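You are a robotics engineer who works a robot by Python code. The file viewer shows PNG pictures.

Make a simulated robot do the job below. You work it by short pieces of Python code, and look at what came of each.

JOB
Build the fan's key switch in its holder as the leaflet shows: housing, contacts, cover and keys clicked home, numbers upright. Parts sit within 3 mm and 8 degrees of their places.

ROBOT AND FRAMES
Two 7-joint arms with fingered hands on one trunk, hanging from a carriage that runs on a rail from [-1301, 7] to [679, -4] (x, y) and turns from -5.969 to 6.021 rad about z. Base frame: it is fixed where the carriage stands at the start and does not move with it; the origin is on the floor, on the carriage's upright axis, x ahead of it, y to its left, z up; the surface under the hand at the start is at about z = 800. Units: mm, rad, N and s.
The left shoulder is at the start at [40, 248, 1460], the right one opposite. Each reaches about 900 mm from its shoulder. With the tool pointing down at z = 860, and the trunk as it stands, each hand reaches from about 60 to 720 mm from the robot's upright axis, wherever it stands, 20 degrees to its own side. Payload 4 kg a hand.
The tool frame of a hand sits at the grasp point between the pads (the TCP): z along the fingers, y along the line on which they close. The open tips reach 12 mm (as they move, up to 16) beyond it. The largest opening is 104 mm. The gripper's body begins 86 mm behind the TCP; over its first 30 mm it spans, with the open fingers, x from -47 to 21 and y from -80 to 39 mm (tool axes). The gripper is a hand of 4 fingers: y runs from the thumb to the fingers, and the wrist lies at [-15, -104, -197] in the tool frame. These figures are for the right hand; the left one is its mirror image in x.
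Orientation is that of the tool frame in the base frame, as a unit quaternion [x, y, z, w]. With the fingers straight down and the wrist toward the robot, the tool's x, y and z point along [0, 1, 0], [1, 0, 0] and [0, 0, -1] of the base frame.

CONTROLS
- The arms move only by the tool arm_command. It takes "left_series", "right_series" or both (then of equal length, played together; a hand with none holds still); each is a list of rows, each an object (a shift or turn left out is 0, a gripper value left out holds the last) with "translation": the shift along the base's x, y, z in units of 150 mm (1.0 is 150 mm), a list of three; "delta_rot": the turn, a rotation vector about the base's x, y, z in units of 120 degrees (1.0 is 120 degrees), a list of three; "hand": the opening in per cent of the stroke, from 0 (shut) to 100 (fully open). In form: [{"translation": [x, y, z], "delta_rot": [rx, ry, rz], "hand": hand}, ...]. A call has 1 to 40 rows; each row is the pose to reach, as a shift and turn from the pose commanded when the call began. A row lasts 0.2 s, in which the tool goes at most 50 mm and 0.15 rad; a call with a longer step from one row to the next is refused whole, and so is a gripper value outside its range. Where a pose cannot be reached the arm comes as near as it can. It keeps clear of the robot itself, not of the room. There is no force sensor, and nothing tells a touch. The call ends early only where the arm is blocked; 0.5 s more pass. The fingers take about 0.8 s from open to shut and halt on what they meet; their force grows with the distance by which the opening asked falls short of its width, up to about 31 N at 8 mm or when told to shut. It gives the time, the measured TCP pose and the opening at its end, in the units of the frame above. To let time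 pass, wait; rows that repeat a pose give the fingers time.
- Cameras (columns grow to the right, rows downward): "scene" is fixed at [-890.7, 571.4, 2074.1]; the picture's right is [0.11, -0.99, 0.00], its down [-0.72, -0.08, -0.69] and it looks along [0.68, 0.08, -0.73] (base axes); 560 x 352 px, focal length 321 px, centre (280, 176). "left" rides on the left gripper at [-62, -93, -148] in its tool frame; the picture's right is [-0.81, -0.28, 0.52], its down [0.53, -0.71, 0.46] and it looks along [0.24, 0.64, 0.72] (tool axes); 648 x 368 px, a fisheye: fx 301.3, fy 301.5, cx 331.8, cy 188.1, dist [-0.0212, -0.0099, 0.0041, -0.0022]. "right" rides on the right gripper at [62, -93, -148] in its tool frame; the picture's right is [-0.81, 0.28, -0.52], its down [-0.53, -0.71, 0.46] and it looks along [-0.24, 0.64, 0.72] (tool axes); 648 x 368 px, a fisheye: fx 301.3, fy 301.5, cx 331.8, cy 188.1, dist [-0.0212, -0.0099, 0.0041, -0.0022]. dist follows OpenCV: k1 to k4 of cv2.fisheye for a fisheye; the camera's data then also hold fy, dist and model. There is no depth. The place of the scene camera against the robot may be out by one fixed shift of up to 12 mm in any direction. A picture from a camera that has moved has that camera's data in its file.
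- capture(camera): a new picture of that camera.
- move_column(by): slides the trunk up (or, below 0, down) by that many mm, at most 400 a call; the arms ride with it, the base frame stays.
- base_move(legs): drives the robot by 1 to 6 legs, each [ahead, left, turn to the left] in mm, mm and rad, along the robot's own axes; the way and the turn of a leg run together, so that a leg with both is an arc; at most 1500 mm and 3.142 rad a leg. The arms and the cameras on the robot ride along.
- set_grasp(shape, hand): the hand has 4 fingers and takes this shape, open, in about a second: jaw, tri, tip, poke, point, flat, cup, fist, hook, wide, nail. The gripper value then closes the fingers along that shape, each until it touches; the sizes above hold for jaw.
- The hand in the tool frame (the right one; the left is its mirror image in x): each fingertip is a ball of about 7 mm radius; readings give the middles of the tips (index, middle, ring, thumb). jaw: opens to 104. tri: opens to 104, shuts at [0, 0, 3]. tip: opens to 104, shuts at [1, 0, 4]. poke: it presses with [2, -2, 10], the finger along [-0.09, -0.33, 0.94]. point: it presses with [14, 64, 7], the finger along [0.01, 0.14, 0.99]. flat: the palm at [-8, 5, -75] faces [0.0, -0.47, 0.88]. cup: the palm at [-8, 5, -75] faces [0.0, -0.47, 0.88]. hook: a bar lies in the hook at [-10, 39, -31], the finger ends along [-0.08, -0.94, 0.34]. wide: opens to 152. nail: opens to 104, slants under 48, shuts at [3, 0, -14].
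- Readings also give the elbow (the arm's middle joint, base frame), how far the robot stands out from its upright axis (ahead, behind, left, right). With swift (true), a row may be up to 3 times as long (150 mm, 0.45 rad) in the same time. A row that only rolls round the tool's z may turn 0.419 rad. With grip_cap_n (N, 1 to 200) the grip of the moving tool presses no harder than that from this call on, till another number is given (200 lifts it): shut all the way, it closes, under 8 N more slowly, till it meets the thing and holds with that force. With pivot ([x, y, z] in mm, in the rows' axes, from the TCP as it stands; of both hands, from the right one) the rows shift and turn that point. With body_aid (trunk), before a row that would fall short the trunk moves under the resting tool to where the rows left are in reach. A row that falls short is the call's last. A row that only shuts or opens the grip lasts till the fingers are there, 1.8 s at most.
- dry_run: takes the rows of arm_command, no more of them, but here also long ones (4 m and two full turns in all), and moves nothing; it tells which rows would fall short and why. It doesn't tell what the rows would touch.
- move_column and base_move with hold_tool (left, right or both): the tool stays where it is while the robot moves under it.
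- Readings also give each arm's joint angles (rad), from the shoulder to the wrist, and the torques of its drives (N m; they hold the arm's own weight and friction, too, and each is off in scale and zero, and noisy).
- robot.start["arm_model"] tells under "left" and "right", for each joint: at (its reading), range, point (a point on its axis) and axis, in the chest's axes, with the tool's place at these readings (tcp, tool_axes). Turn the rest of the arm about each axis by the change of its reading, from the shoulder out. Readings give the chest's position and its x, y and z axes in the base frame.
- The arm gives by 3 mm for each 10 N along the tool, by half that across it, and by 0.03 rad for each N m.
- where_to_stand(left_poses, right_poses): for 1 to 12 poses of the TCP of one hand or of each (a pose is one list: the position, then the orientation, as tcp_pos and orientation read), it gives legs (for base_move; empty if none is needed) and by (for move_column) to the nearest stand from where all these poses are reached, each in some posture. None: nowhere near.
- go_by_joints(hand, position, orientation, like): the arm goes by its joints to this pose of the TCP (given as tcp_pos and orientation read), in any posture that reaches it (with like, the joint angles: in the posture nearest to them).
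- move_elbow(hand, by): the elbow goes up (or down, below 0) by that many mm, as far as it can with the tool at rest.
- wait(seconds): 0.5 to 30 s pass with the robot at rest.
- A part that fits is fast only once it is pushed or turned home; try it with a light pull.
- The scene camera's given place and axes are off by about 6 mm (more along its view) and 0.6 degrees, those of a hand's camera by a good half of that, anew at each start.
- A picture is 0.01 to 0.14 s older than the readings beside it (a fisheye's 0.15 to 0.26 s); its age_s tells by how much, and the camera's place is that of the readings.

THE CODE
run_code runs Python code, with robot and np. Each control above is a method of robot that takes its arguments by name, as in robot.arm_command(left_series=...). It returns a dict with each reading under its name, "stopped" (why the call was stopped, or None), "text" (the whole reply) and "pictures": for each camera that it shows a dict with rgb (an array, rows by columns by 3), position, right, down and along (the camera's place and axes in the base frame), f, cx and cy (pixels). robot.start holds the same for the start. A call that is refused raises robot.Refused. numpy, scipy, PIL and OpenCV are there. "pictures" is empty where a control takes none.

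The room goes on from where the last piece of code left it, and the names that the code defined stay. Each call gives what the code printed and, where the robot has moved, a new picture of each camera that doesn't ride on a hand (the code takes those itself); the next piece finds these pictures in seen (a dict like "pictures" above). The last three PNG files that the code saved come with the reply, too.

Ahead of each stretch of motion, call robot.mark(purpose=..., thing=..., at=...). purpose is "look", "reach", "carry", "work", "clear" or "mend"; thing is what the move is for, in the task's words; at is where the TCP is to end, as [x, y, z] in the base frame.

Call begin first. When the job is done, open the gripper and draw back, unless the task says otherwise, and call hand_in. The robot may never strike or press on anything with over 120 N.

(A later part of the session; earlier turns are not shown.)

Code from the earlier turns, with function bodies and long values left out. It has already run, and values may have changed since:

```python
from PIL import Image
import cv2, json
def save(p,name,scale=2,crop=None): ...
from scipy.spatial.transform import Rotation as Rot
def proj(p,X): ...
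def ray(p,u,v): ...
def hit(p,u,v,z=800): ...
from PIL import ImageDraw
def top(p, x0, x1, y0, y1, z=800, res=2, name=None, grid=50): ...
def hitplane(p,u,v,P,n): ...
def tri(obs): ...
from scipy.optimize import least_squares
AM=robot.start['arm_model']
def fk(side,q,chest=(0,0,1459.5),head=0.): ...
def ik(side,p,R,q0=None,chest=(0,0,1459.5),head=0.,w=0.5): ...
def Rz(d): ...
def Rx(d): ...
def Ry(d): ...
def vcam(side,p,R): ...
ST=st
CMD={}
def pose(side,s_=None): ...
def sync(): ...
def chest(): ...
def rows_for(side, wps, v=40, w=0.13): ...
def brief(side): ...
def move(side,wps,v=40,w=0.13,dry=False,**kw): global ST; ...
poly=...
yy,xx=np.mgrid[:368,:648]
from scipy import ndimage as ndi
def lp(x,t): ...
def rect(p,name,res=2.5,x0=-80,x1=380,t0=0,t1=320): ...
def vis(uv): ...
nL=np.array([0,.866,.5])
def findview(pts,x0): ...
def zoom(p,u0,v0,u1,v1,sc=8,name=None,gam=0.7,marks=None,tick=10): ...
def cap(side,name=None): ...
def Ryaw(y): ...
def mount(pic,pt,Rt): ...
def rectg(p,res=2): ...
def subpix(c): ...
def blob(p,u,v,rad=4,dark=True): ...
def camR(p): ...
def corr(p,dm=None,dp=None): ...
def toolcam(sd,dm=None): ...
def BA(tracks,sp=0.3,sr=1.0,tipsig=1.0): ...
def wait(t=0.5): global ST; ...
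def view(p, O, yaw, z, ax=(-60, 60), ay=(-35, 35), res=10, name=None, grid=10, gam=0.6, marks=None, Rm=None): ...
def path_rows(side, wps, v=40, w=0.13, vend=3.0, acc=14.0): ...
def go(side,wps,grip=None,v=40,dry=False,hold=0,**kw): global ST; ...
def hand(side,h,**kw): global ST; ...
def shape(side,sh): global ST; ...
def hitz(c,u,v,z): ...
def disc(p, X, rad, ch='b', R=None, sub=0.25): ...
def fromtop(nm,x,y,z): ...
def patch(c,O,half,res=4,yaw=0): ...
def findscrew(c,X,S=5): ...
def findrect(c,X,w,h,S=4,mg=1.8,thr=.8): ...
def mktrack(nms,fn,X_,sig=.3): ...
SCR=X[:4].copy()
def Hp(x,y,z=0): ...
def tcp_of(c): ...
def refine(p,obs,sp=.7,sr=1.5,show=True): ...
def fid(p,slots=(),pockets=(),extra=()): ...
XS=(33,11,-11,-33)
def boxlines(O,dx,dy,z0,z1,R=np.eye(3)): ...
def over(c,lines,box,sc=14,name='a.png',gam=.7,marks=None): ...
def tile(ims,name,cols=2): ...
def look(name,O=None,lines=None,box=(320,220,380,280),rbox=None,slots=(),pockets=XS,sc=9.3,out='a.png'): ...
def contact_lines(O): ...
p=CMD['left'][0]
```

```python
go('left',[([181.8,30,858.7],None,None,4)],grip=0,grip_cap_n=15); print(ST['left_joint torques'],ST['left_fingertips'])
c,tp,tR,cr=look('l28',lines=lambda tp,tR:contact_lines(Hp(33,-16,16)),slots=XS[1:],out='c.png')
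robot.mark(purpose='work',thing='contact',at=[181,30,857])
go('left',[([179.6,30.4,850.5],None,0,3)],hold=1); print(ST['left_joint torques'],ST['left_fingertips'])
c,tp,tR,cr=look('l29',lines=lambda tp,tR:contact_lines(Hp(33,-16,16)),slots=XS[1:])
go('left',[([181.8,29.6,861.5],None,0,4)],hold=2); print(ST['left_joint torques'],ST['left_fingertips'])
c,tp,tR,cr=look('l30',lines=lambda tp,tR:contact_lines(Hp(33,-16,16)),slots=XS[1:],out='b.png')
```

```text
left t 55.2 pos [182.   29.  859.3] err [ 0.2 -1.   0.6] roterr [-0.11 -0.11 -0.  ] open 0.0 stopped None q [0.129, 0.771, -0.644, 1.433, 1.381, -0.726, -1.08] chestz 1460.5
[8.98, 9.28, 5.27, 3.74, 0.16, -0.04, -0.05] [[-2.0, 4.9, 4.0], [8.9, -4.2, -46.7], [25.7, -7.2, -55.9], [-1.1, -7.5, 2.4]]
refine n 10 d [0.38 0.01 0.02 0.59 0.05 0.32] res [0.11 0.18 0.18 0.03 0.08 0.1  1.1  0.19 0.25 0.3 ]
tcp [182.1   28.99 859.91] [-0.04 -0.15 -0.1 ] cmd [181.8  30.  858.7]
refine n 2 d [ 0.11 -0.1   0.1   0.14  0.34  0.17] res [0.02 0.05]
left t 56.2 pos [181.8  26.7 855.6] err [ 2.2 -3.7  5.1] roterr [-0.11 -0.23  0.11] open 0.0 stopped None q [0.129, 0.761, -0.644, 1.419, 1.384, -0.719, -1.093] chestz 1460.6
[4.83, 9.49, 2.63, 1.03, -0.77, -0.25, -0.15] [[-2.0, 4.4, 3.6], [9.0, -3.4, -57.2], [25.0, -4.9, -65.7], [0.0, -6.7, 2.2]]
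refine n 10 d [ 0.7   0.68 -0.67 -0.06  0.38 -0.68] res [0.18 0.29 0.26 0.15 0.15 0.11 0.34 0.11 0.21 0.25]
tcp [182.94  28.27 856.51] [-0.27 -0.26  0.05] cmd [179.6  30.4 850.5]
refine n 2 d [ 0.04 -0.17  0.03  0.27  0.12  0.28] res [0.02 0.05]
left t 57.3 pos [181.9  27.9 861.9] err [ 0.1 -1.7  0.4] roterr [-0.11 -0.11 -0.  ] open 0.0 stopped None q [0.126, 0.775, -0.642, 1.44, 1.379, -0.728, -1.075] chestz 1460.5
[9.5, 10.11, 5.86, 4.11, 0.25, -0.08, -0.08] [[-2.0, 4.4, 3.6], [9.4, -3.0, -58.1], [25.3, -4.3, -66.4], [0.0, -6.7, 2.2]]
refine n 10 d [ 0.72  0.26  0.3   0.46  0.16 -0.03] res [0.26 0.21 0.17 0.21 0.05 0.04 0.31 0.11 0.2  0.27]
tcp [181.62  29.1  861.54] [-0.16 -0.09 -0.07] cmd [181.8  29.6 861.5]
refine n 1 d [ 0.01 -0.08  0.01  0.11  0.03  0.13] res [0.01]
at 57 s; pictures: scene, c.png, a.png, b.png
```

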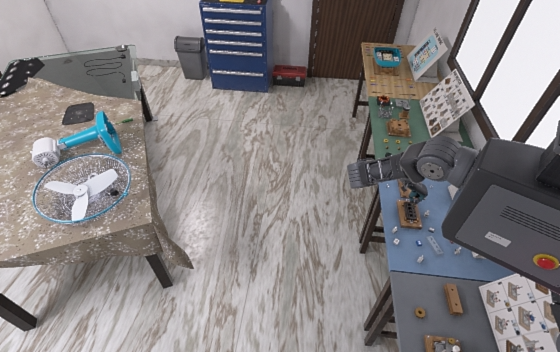

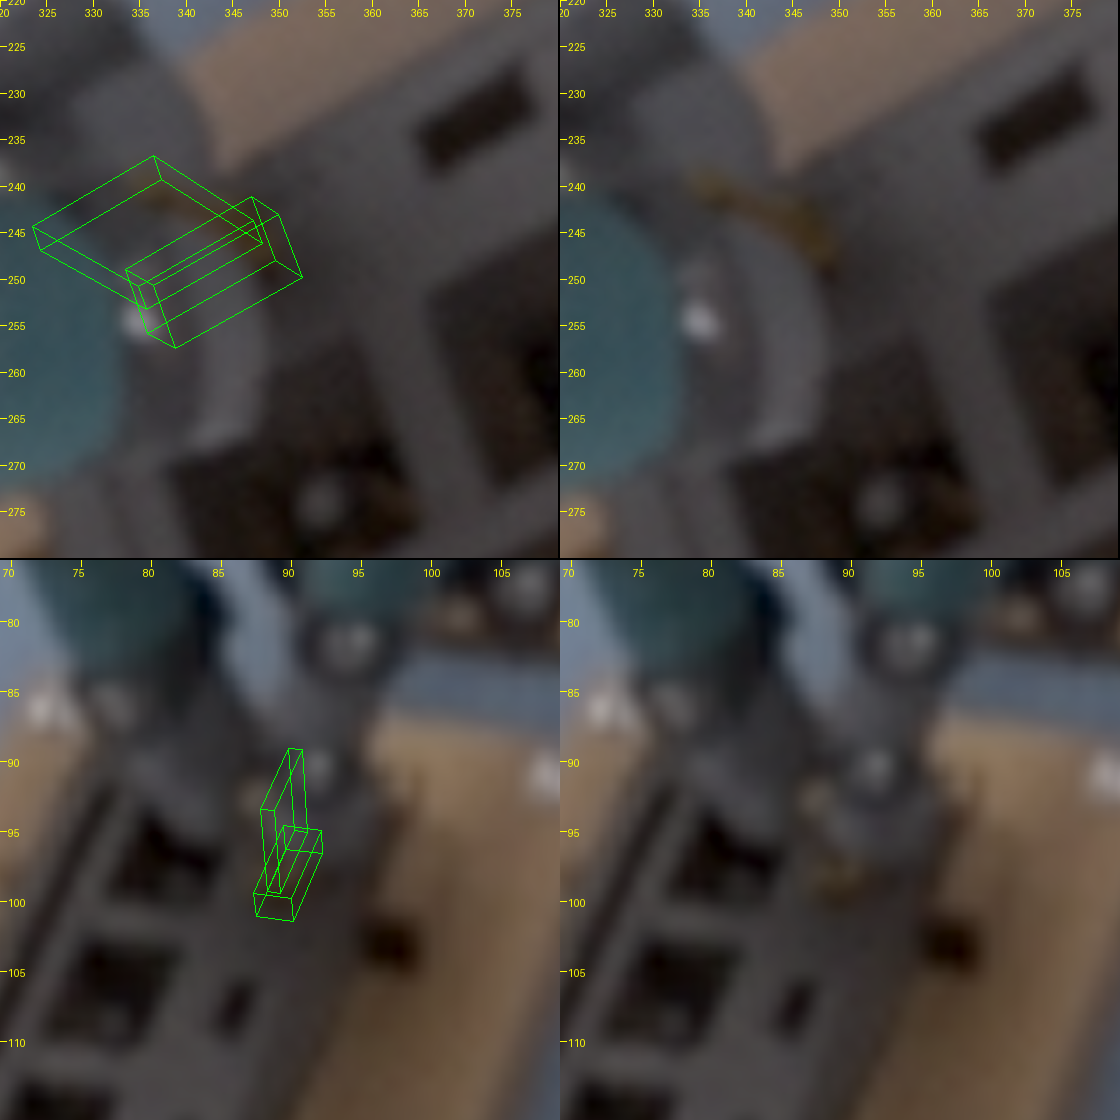

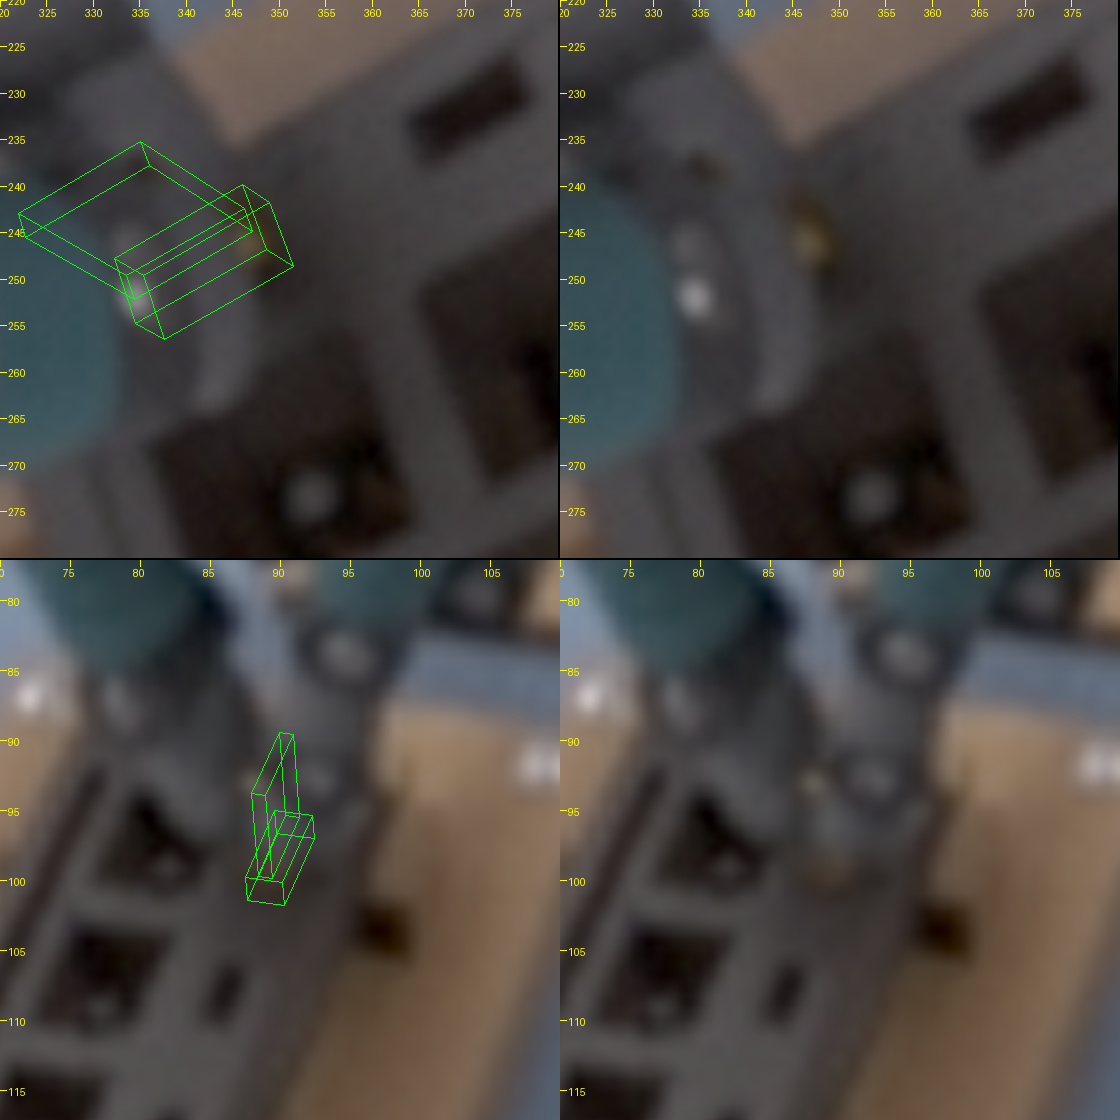

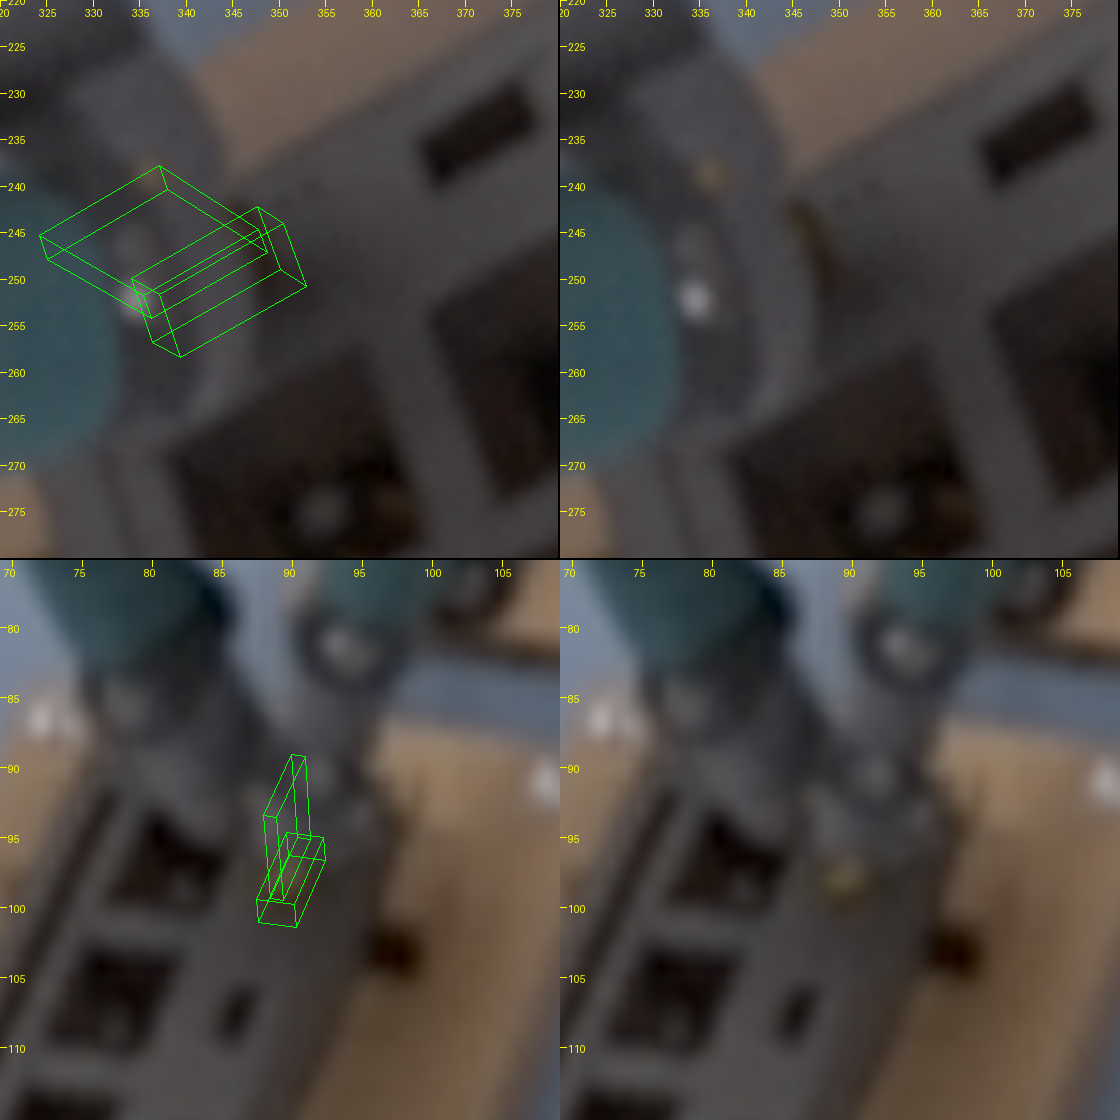

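```python
go('left',[([181.8,28,865],None,0,3)],hold=2); print(ST['left_joint torques'],ST['left_fingertips'])
c,tp,tR,cr=look('l31',lines=lambda tp,tR:contact_lines(Hp(33,-16,16)),slots=XS[1:],out='b.png')
```

```text
left t 58.2 pos [181.7  28.7 865.1] err [-0.1  0.7  0.1] roterr [ 0.   -0.11 -0.  ] open 0.0 stopped None q [0.127, 0.78, -0.642, 1.454, 1.368, -0.731, -1.056] chestz 1460.5
[9.68, 9.2, 5.6, 5.24, 0.3, 0.05, 0.02] [[-2.0, 4.4, 3.6], [9.4, -3.0, -58.1], [25.3, -4.3, -66.4], [0.0, -6.7, 2.2]]
refine n 10 d [ 1.8   0.54 -0.6  -0.1   0.8  -1.16] res [0.2  0.24 0.22 0.19 0.22 0.07 0.27 0.11 0.13 0.27]
tcp [181.8   28.49 864.94] [ 0.01 -0.1  -0.01] cmd [181.8  28.  865. ]
refine n 2 d [ 0.01 -0.14  0.08  0.15  0.21  0.3 ] res [0.1  0.07]
at 58 s; pictures: scene, b.png
```

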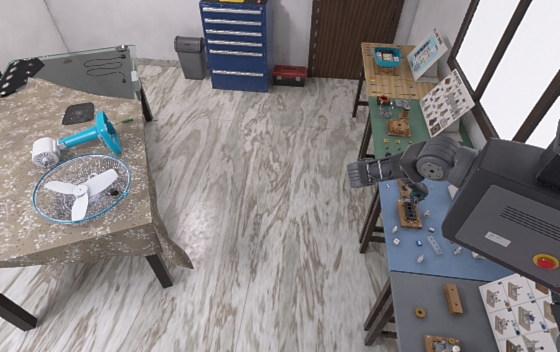

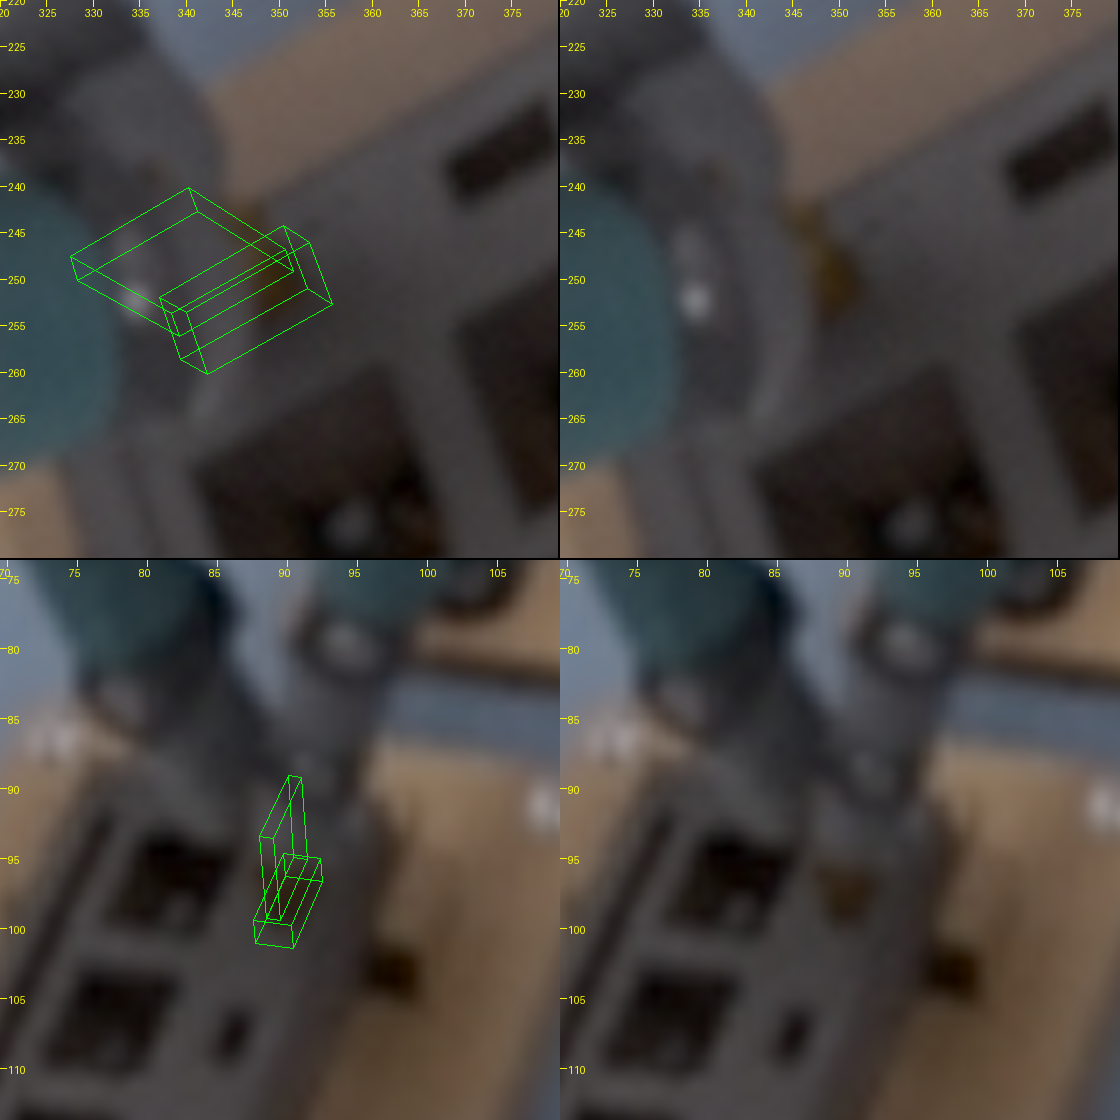

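```python
robot.mark(purpose='mend',thing='contact',at=[182,28,880])
go('left',[([181.8,27.5,881],None,0,6)],hold=2); print(ST['left_joint torques'],ST['left_fingertips'])
def contact_lines(O,R=np.eye(3)): return boxlines(O,10,2,-14,0,R)+boxlines(O,11,5.5,-16,-14,R)+boxlines(O,7.2,3.2,-28,-16,R)
c,tp,tR,cr=look('l32',lines=lambda tp,tR:contact_lines(tp+[0,0,-1]),slots=XS[1:],out='b.png')
```

```text
left t 59.4 pos [183.7  26.9 881.2] err [ 1.9 -0.6  0.2] roterr [ 0.   -0.11 -0.  ] open 0.0 stopped None q [0.126, 0.81, -0.635, 1.508, 1.354, -0.747, -1.009] chestz 1460.5
[10.26, 7.72, 5.59, 4.91, 0.54, 0.25, -0.05] [[-1.8, 3.5, 4.5], [9.4, -3.0, -58.1], [25.3, -4.1, -66.4], [0.0, -6.7, 2.2]]
refine n 10 d [ 0.27 -0.15 -0.46  0.65  0.15 -0.02] res [0.2  0.17 0.19 0.09 0.04 0.11 0.22 0.05 0.11 0.4 ]
tcp [182.74  27.64 881.68] [ 0.06 -0.12 -0.07] cmd [181.8  27.5 881. ]
refine n 2 d [-0.03 -0.15  0.05  0.13  0.11  0.36] res [0.13 0.11]
at 59 s; pictures: scene, b.png
```

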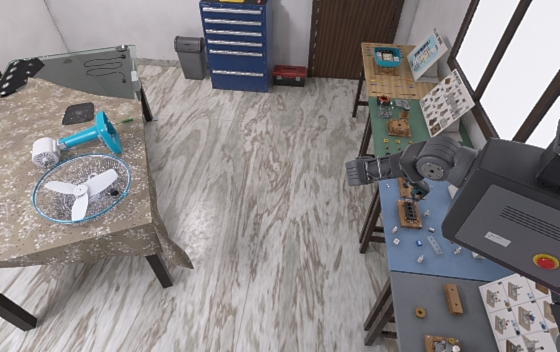

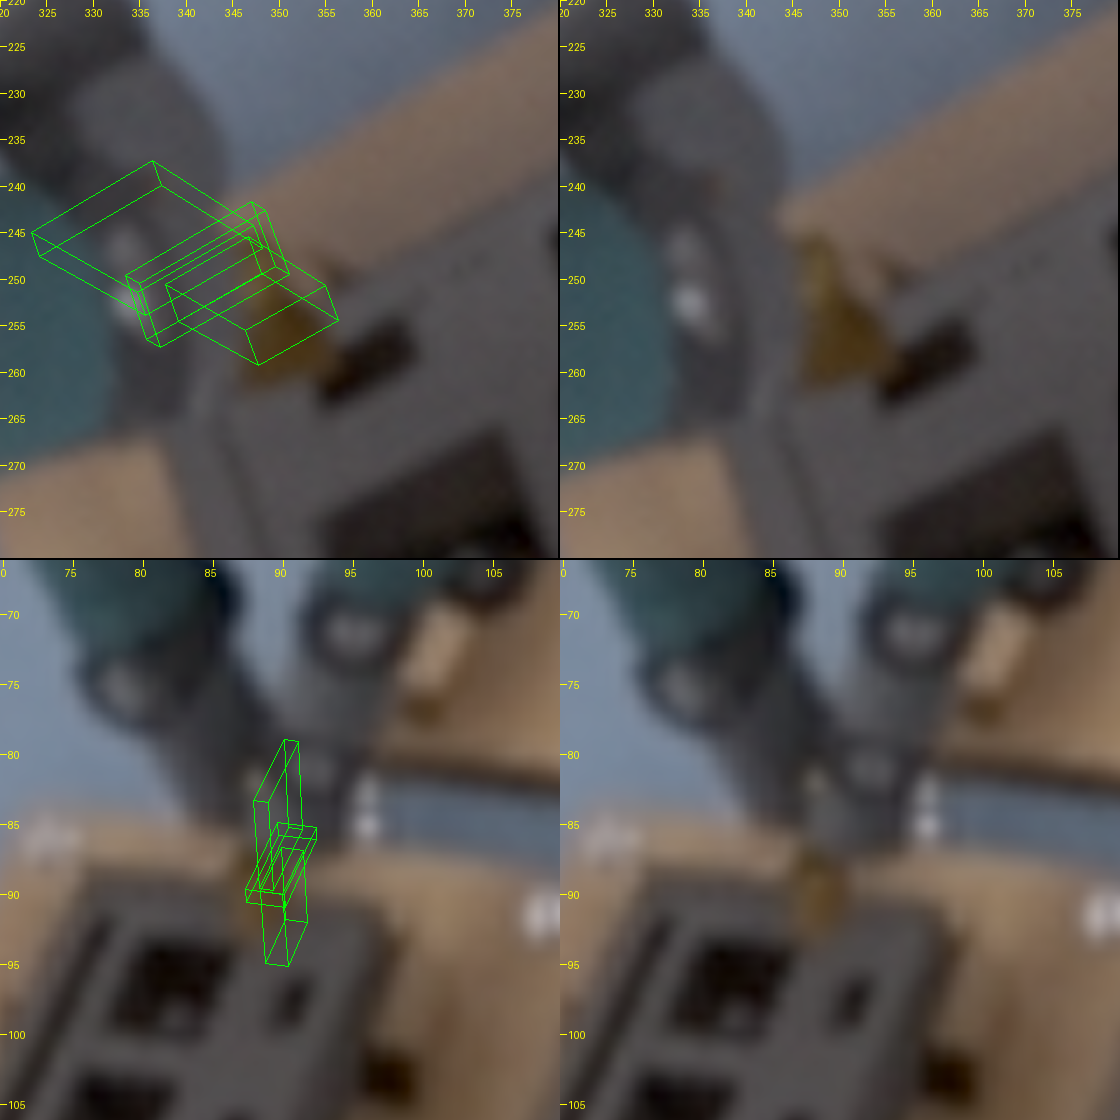

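```python
go('left',[([180.9,24.9,870.5],None,0,6)],hold=2); print(ST['left_joint torques'],ST['left_fingertips'])
c,tp,tR,cr=look('l33',lines=lambda tp,tR:contact_lines(tp+[.5,3.1,.5])+boxlines(Hp(33,-16),8.4,4.6,0,0),slots=XS[1:],out='b.png',box=(330,235,370,275),sc=14)
```

```text
left t 60.4 pos [180.4  23.7 870.9] err [-0.5 -1.2  0.4] roterr [ 0.   -0.11 -0.  ] open 0.0 stopped None q [0.131, 0.784, -0.644, 1.471, 1.354, -0.738, -1.033] chestz 1460.5
[10.37, 7.9, 5.46, 5.13, 0.43, 0.25, -0.01] [[-1.8, 3.5, 4.5], [9.4, -3.0, -58.1], [25.3, -4.1, -66.4], [0.0, -6.7, 2.2]]
refine n 10 d [ 0.9   0.92 -1.78 -0.44  0.55 -0.08] res [0.17 0.25 0.2  0.26 0.07 0.09 0.27 0.12 0.17 0.27]
tcp [181.    24.79 871.77] [-0.01 -0.07 -0.04] cmd [180.9  24.9 870.5]
refine n 2 d [-0.06 -0.08  0.04  0.03  0.05  0.25] res [0.15 0.13]
at 60 s; pictures: scene, b.png
```

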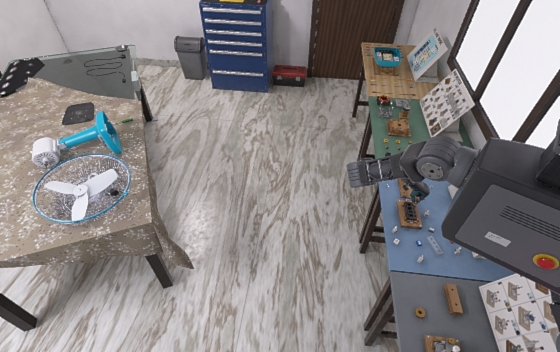

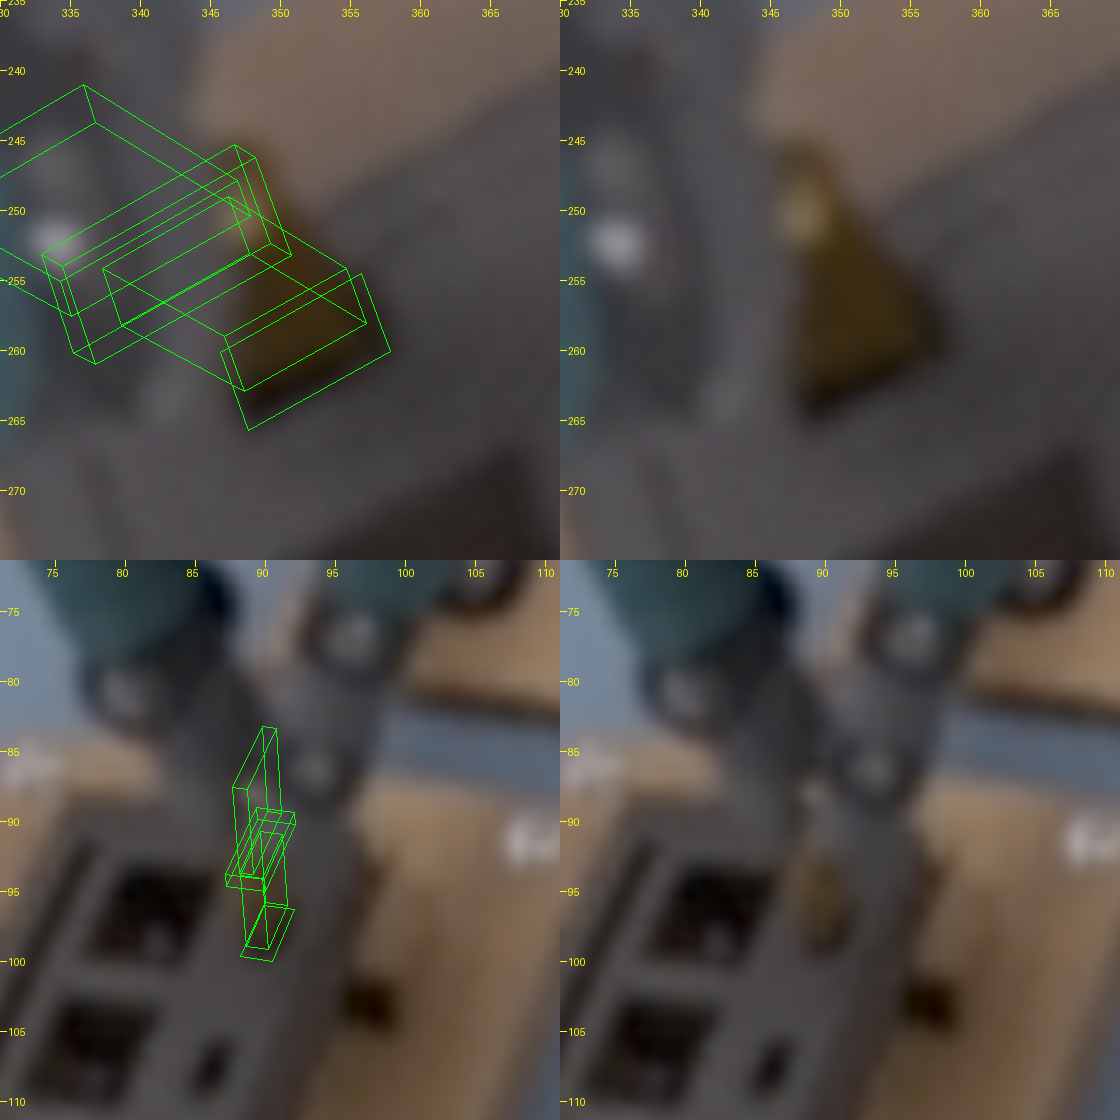

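```python
robot.mark(purpose='work',thing='contact',at=[181,25,857])
go('left',[([181.0,24.9,856],None,0,3)],hold=1); print(ST['left_joint torques'],ST['left_fingertips'])
seat=lambda tp,tR:contact_lines(Hp(33,-16,16))[:24]
c,tp,tR,cr=look('l34',lines=seat,slots=XS[1:],out='a.png',box=(325,230,365,270),sc=14)
```

```text
left t 61.6 pos [182.7  24.8 858.7] err [ 1.7 -0.1  2.7] roterr [ 0.   -0.11 -0.  ] open 0.0 stopped None q [0.136, 0.759, -0.648, 1.426, 1.365, -0.728, -1.072] chestz 1460.5
[8.39, 6.69, 3.74, 4.0, 0.36, 0.09, -0.03] [[-1.8, 3.5, 4.5], [9.4, -3.0, -58.1], [25.3, -4.1, -66.4], [-1.6, -8.3, 1.6]]
refine n 10 d [ 1.36 -1.01 -0.91  0.98  0.34 -1.03] res [0.14 0.25 0.25 0.37 0.07 0.09 0.41 0.16 0.2  0.27]
tcp [181.12  24.61 859.96] [ 0.03 -0.1  -0.03] cmd [181.   24.9 856. ]
refine n 1 d [-0.04  0.33 -0.01 -0.5  -0.08 -0.56] res [0.06]
at 62 s; pictures: scene, a.png
```

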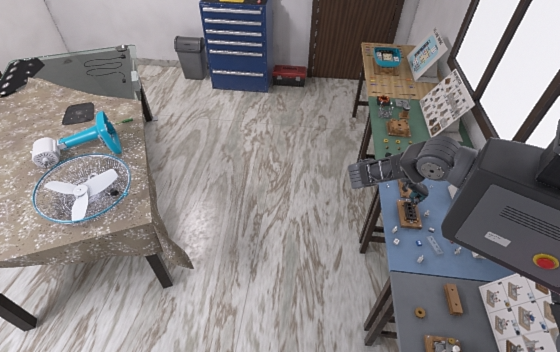

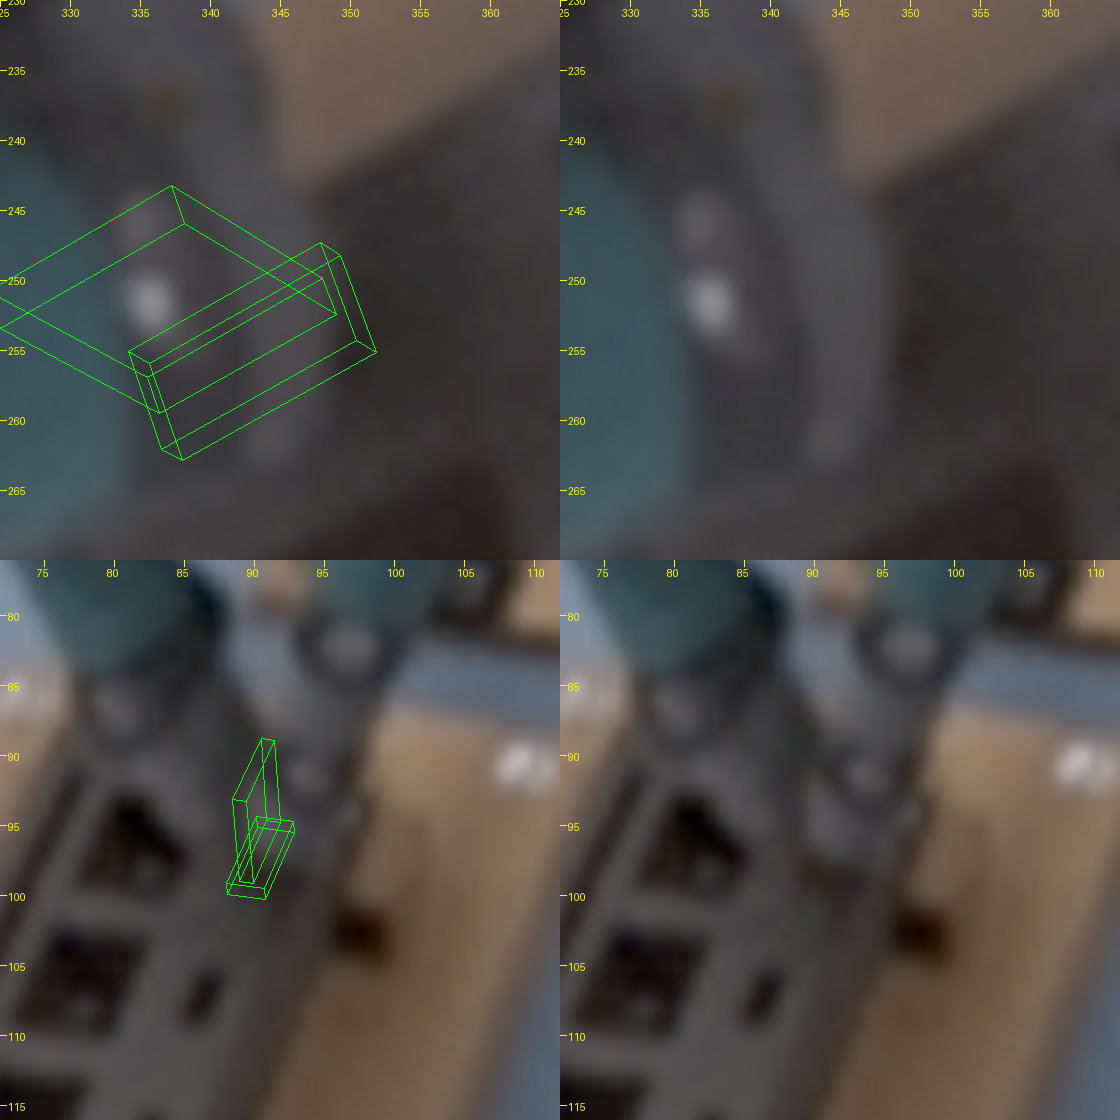

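```python
for ch,hd in (((-326,0,1360),-.502),((-326,0,1300),-.502),((-226,0,1460),-.502),((-246,0,1420),-.502)):
    for P_ in ([415,48,838],[116,28,880],[390,103,830]):
        q,e,P=ik('left',np.array(P_),Ryaw(-90),ST['left_joint angles'],chest=ch,head=hd); print(ch,P_,q,round(e,1),P[3])
polyR=poly.copy(); polyR[:,0]=660-polyR[:,0]
fr=np.ones((368,648),np.uint8); cv2.fillPoly(fr,[polyR.astype(np.int32)],0); fr[np.hypot(xx-331.8,yy-188)>305]=0; fr[0]=fr[-1]=0
sdR=ndi.distance_transform_edt(fr)-ndi.distance_transform_edt(1-fr)
def visR(uv):
    u=np.clip(uv[:,0],0,647); v=np.clip(uv[:,1],0,367)
    return ndi.map_coordinates(sdR,[v,u],order=1)-np.abs(uv[:,0]-u)-np.abs(uv[:,1]-v)
def toolpts(side,p,R):
    s_=1 if side=='right' else -1
    A=np.array([[0,0,0,25],[-10,20,-45,45],[-10,-10,-90,55],[-15,-60,-140,50],[-15,-104,-197,55],[62,-93,-148,30]],float); A[:,0]*=s_
    return np.c_[A[:,:3]@R.T+p,A[:,3]]
Lp=np.vstack([toolpts('left',np.array([x,y,z]),Ryaw(-90)) for x in (116,182) for y in (28,60) for z in (855,890)])
tg=np.vstack([SCR,[Hp(x,-16,z) for x in (33,-33) for z in (0,45)]])
def costR(q,cp,show=False):
    p,R,P=fk('right',q,**chest()); cam=vcam('right',p,R); A=toolpts('right',p,R)
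    A=np.vstack([A,[np.r_[P[3]+(P[5]-P[3])*t,60] for t in (0,.33,.66)]])
    dl=(np.linalg.norm(A[:,None,:3]-Lp[None,:,:3],axis=2)-A[:,None,3]-Lp[None,:,3]).min()
    dz=(A[:,2]-A[:,3]).min(); dleaf=((A[:,:3]-lp(0,0))@nL-A[:,3]).min(); v=visR(proj(cam,tg))
    rg=np.array(AM['right']['range']); jm=np.minimum(q-rg[:,0],rg[:,1]-q)
    if show: print(p,cam['position'],'dl',dl,'dz',dz,'leaf',dleaf,'vis',v,'q',q,'elbow',P[3])
    return np.r_[(cam['position']-cp)*.5,min(dl-30,0),min(dz-865,0),min(dleaf-50,0),np.minimum(v-15,0),200*np.minimum(jm-.2,0),3*(q-np.array(ST['right_joint angles']))]
for cp in ([-40,20,950],[-30,20,990],[-60,0,1040]):
    o=least_squares(costR,np.array(ST['right_joint angles'])+[.3,0,0,-.8,0,.6,0],args=(np.array(cp),)); print(o.cost); costR(o.x,np.array(cp),True)
    p,R,_=fk('right',o.x,**chest()); print(R[:,2],R[:,1])
```

```text
(-326, 0, 1360) [415, 48, 838] [ 0.95  0.42 -0.58  0.18  1.51 -1.12 -1.73] 4.4 [ 114.32  176.28 1204.83]
(-326, 0, 1360) [116, 28, 880] [-0.07  1.04 -0.52  1.99  1.19 -0.77 -0.62] 0.0 [ -28.34  429.81 1180.52]
(-326, 0, 1360) [390, 103, 830] [ 0.7   0.62 -0.53  0.58  1.55 -1.16 -1.61] 0.0 [  84.83  256.67 1167.23]
(-326, 0, 1300) [415, 48, 838] [ 0.81  0.6  -0.59  0.67  1.49 -1.21 -1.43] 0.0 [ 101.53  242.58 1127.49]
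(-326, 0, 1300) [116, 28, 880] [-0.05  1.16 -0.46  2.13  1.24 -0.81 -0.5 ] 0.0 [ -13.95  444.46 1155.46]
(-326, 0, 1300) [390, 103, 830] [ 0.63  0.75 -0.53  0.88  1.56 -1.2  -1.41] 0.0 [  76.52  301.58 1115.35]
(-226, 0, 1460) [415, 48, 838] [ 0.52  0.51 -0.56  0.67  1.54 -0.95 -1.59] 0.0 [ 144.49  245.66 1220.48]
(-226, 0, 1460) [116, 28, 880] [-0.34  0.8  -0.51  1.92  0.89 -0.65 -0.68] 0.0 [ -12.12  418.19 1226.73]
(-226, 0, 1460) [390, 103, 830] [ 0.36  0.63 -0.51  0.83  1.6  -0.95 -1.61] 0.0 [ 120.08  296.74 1215.29]
(-246, 0, 1420) [415, 48, 838] [ 0.54  0.58 -0.57  0.77  1.53 -1.   -1.49] 0.0 [ 132.95  260.68 1191.96]
(-246, 0, 1420) [116, 28, 880] [-0.31  0.88 -0.47  2.01  0.93 -0.71 -0.61] 0.0 [ -12.15  429.06 1203.78]
(-246, 0, 1420) [390, 103, 830] [ 0.38  0.69 -0.52  0.92  1.59 -0.99 -1.52] 0.0 [ 108.88  310.95 1188.84]
60.44284179645732
[  62.82 -103.67  887.28] [-53.23  20.64 960.35] dl 26.97866887952351 dz 862.2809092242973 leaf 93.63347262997416 vis [ 14.7   72.59  12.53 114.52  53.82  21.26  81.98  38.87] q [-0.15 -0.16 -0.84  1.3  -1.3  -0.81  0.92] elbow [-397.99 -156.76 1144.33]
[ 0.26 -0.44 -0.86] [ 0.95 -0.04  0.31]
11.096224512329572
[  61.89 -103.4   889.78] [-31.29  20.   991.52] dl 29.74276462523582 dz 864.7750094777027 leaf 95.1187609495637 vis [ 17.97  66.82  14.81 114.76  55.81  18.69  99.28  53.99] q [-0.07 -0.14 -0.89  1.35 -0.98 -0.98  0.83] elbow [-378.21 -172.62 1142.25]
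[ 0.12 -0.34 -0.93] [ 0.97 -0.17  0.18]
5.458781826026903
[  7.96 -90.28 893.61] [ -60.11   -0.06 1040.19] dl 57.050067021431744 dz 868.6101352785797 leaf 101.01051014061329 vis [ 23.23  52.02  79.73 135.66  48.65  14.99  89.76  52.45] q [-0.21 -0.11 -0.76  1.6  -0.6  -1.03  0.56] elbow [-422.19 -163.09 1142.77]
[-0.06 -0.06 -1.  ] [ 0.97 -0.22 -0.04]
at 62 s; pictures: none, as the robot has not moved
```

```python
cp=np.array([-50,20,968.])
o=least_squares(costR,np.array(ST['right_joint angles'])+[.3,0,0,-.8,0,.6,0],args=(cp,)); costR(o.x,cp,True)
pR,RR,_=fk('right',o.x,**chest()); pR=pR+[-8,0,5]
CMD['right']=pose('right')
go('right',[(pR+[-40,0,80],RR,0),(pR,RR,0,25)],dry=True)
robot.mark(purpose='look',thing='contact',at=pR.tolist())
go('right',[(pR+[-40,0,80],RR,0),(pR,RR,0,25)],hold=2)
r6=cap('right','r6'); save(r6,'r.png'); cr=fid(r6,XS[1:],XS[1:])
u,v=proj(cr,Hp(33,-16,10)); tile([over(cr,contact_lines(Hp(33,-16,16))[:24],(u-25,v-25,u+25,v+25),11,name=None),zoom(cr,u-25,v-25,u+25,v+25,11,tick=5)],'a.png')
```

```text
[  59.41 -104.11  889.6 ] [-51.83  20.07 970.  ] dl 29.571901134325955 dz 864.598550062444 leaf 94.41014953135567 vis [ 14.99  70.43  14.64 114.84  53.42  20.25  84.29  41.2 ] q [-0.04 -0.08 -0.99  1.33 -1.09 -0.95  0.93] elbow [-383.96 -192.68 1138.43]
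11 every row is in reach
right fingertips at the last pose, as now bent (base frame): [[109.0, -104.0, 906.0], [107.0, -120.0, 912.0], [103.0, -134.0, 922.0], [-4.0, -101.0, 877.0]]
right t 64.7 pos [  49.6 -102.   895.9] err [-1.81  2.11  1.3 ] roterr [-0.08  0.09 -0.2 ] open 14.7 stopped None q [0.0, -0.019, -1.084, 1.384, -1.021, -1.042, 0.955] chestz 1459.7
refine n 9 d [-1.29 -0.98  0.52  0.05 -0.07 -0.67] res [0.48 0.59 0.31 0.35 0.   0.13 0.39 0.28 0.41]
at 65 s; pictures: scene, r.png, a.png
```

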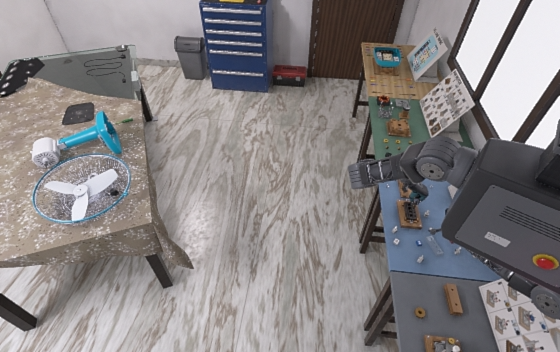

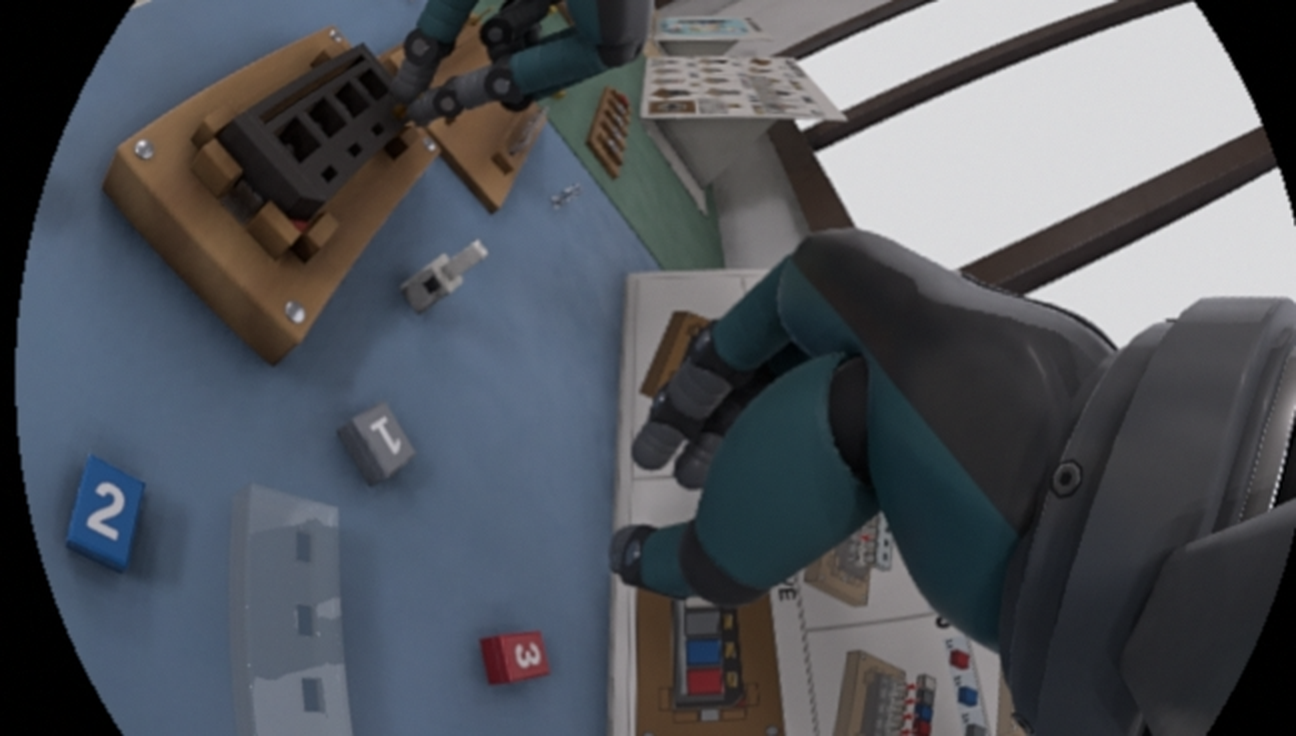

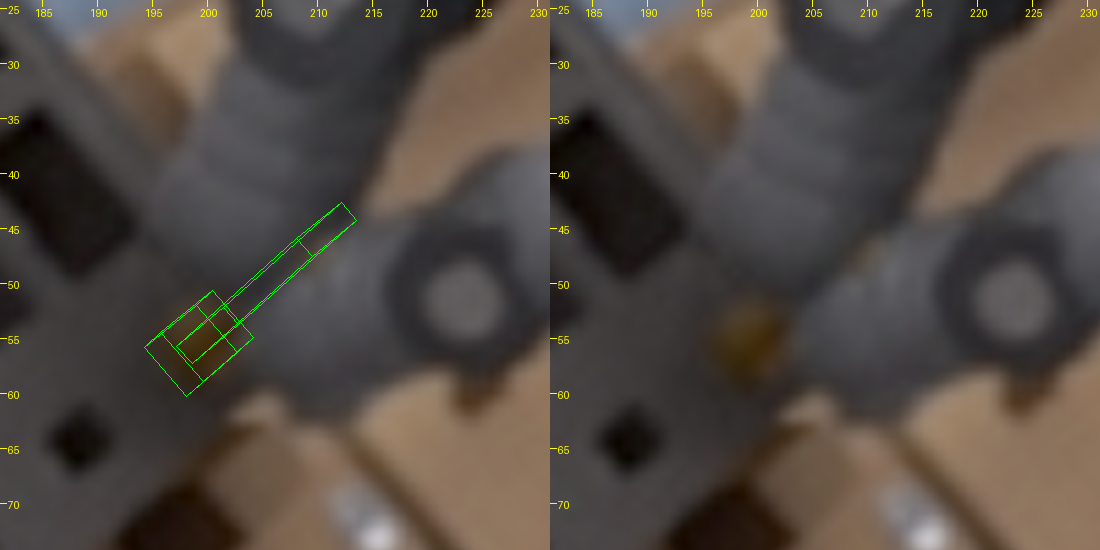

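```python
def vview(c,P,half=(22,22),res=12,lines=(),gam=.6,enh=False,marks=()):
    # virtual upright pinhole view centred on P, scale res px/mm at P
    a=np.array(P,float)-c['position']; D=np.linalg.norm(a); a/=D; rt=np.cross(a,[0,0,1]); rt/=np.linalg.norm(rt); dn=np.cross(a,rt)
    XX,YY=np.meshgrid(np.arange(-half[0]*res,half[0]*res)/res,np.arange(-half[1]*res,half[1]*res)/res)
    uv=proj(c,np.array(P)+XX[...,None]*rt+YY[...,None]*dn).astype(np.float32)
    im=cv2.remap(c['rgb'].astype(np.float32)/255,uv[...,0],uv[...,1],cv2.INTER_CUBIC); im=np.clip(im,0,1)
    if enh:
        hi=np.percentile(im,97); im=np.clip(im/hi,0,1)**gam; m=im.mean(-1,keepdims=True); im=np.clip(m+(im-m)*2.2,0,1)
    else: im=im**gam
    I=Image.fromarray((im*255).astype(np.uint8)); Dr=ImageDraw.Draw(I)
    def pv(X_):
        d=np.array(X_)-c['position']; return [(d@rt)/(d@a)*D*res+half[0]*res,(d@dn)/(d@a)*D*res+half[1]*res]
    for p0,p1 in lines: Dr.line(pv(p0)+pv(p1),fill=(0,255,0))
    for m in marks:
        x,y=pv(m); Dr.line([x-5,y,x+5,y],fill=(255,0,0)); Dr.line([x,y-5,x,y+5],fill=(255,0,0))
    for k in range(-20,21,5): Dr.line([(k+half[0])*res,0,(k+half[0])*res,5],fill=(255,255,0)); Dr.line([0,(k+half[1])*res,5,(k+half[1])*res],fill=(255,255,0))
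    return I
def capn(side,name=None,n=1):
    return cap(side,name)
def look(name,P,lines=None,slots=(),pockets=XS,out='a.png',half=(22,22),res=12,enh=True):
    p=cap('left',name); c=fid(p,slots,pockets); tp,tR=tcp_of(c); print('tcp',tp,np.degrees(Rot.from_matrix(tR@CMD['left'][1].T).as_rotvec()),'cmd',CMD['left'][0])
    pr=cap('right',name+'r'); cr=fid(pr,slots,pockets); show2(c,cr,P,lines(tp,tR) if lines else [],out,half,res,enh)
    return c,tp,tR,cr
def show2(c,cr,P,L_,out='a.png',half=(22,22),res=12,enh=True):
    tile([vview(c,P,half,res,L_,enh=enh),vview(c,P,half,res,enh=enh),vview(cr,P,half,res,L_,enh=enh),vview(cr,P,half,res,enh=enh)],out)
wait()
c,tp,tR,cr=look('l35',Hp(33,-16,8),seat,XS[1:])
```

```text
refine n 10 d [ 0.98 -0.99  0.05  1.    0.1  -1.18] res [0.26 0.34 0.14 0.17 0.04 0.12 0.31 0.11 0.2  0.26]
tcp [181.67  24.98 857.99] [-0.   -0.19 -0.05] cmd [181.   24.9 856. ]
refine n 10 d [-1.33 -0.93  0.52  0.12 -0.27 -0.81] res [0.5  0.64 0.35 0.44 0.   0.08 0.08 0.3  0.3  0.42]
at 66 s; pictures: scene, a.png
```

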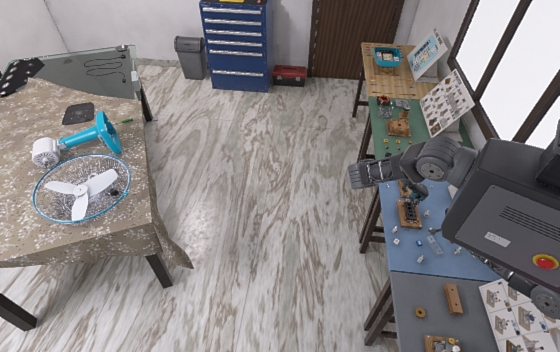

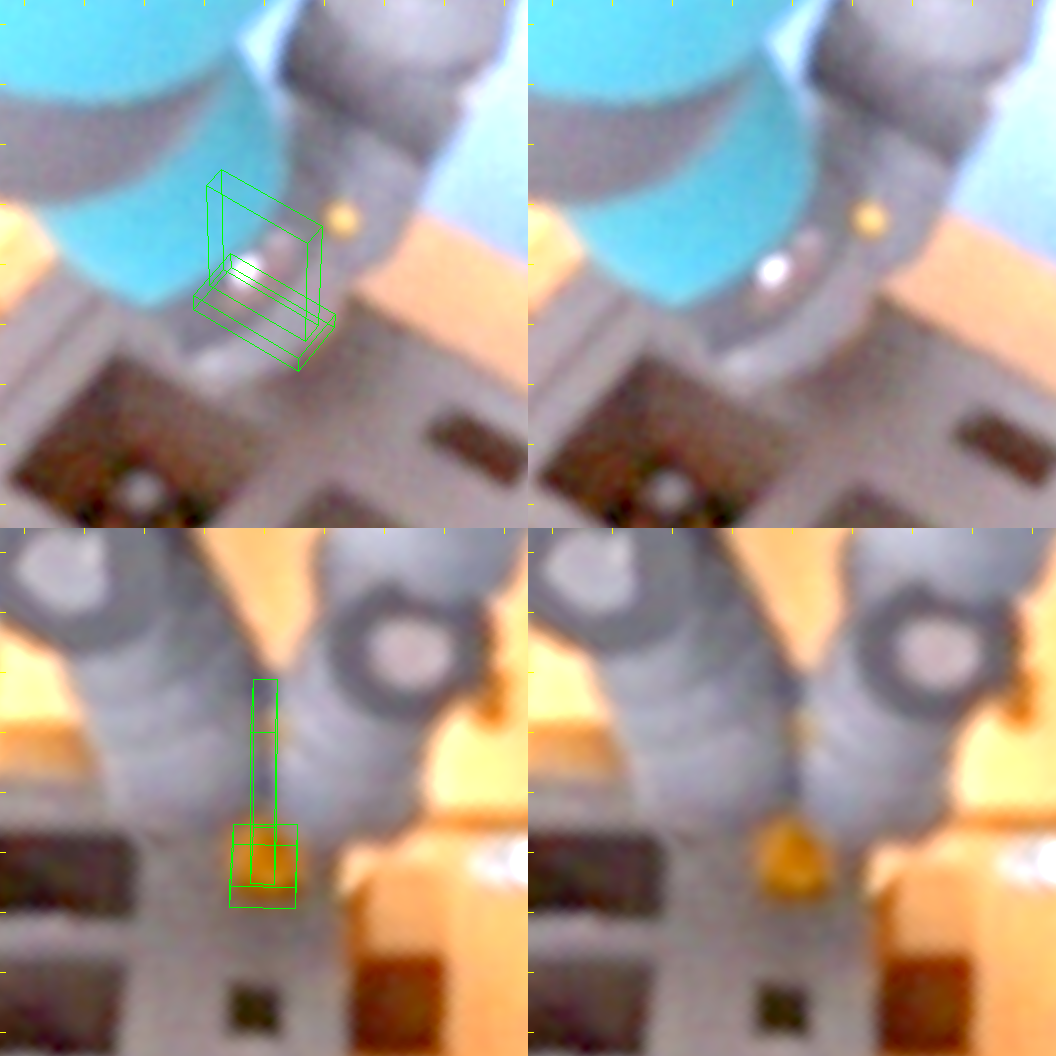

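```python
robot.mark(purpose='work',thing='contact',at=[181.5,26,856])
go('left',[([181.0,26,856],None,0,2),([179.2,26.8,849.5],None,0,3)],hold=3); print(ST['left_joint torques'],ST['left_fingertips'])
c,tp,tR,cr=look('l36',Hp(33,-16,8),seat,XS[1:])
go('left',[([181.4,26,858.5],None,0,4)],hold=3); print(ST['left_joint torques'],ST['left_fingertips'])
c,tp,tR,cr=look('l37',Hp(33,-16,8),seat,XS[1:],out='b.png')
```

```text
left t 67.2 pos [182.1  24.2 856. ] err [ 2.9 -2.6  6.5] roterr [-0.34 -0.34  0.11] open 0.0 stopped None q [0.129, 0.757, -0.644, 1.424, 1.372, -0.721, -1.082] chestz 1459.7
[4.17, 7.61, 1.7, 1.97, -0.18, -0.6, -0.05] [[-1.8, 3.5, 4.5], [9.4, -3.0, -58.1], [25.3, -4.1, -66.4], [-0.9, -7.2, 2.1]]
refine n 10 d [-0.22 -0.05 -0.49  0.07 -0.75 -0.48] res [0.14 0.31 0.13 0.23 0.06 0.07 0.32 0.07 0.14 0.32]
tcp [182.26  25.56 855.8 ] [-0.35 -0.24  0.02] cmd [179.2  26.8 849.5]
refine n 10 d [-0.33 -1.21 -0.44  1.6   0.17 -0.19] res [0.49 0.49 0.33 0.34 0.06 0.14 0.11 0.34 0.28 0.43]
left t 68.5 pos [180.3  25.2 858.3] err [-1.1 -0.8 -0.2] roterr [ 0.   -0.11 -0.11] open 0.0 stopped None q [0.131, 0.764, -0.642, 1.433, 1.37, -0.73, -1.073] chestz 1459.7
[9.58, 9.06, 5.45, 5.1, 0.4, 0.01, 0.01] [[-1.8, 3.5, 4.5], [9.4, -3.0, -58.1], [25.3, -4.1, -66.4], [-0.9, -7.2, 2.1]]
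refine n 10 d [-0.53  0.25 -0.09  0.26 -0.74  0.33] res [0.2  0.3  0.14 0.16 0.02 0.13 0.29 0.08 0.13 0.27]
tcp [181.65  26.51 858.58] [-0.09 -0.12 -0.04] cmd [181.4  26.  858.5]
refine n 10 d [-0.75 -0.92 -1.01  1.49 -0.71 -0.57] res [0.43 0.38 0.38 0.38 0.07 0.11 0.06 0.28 0.29 0.49]
at 69 s; pictures: scene, a.png, b.png
```

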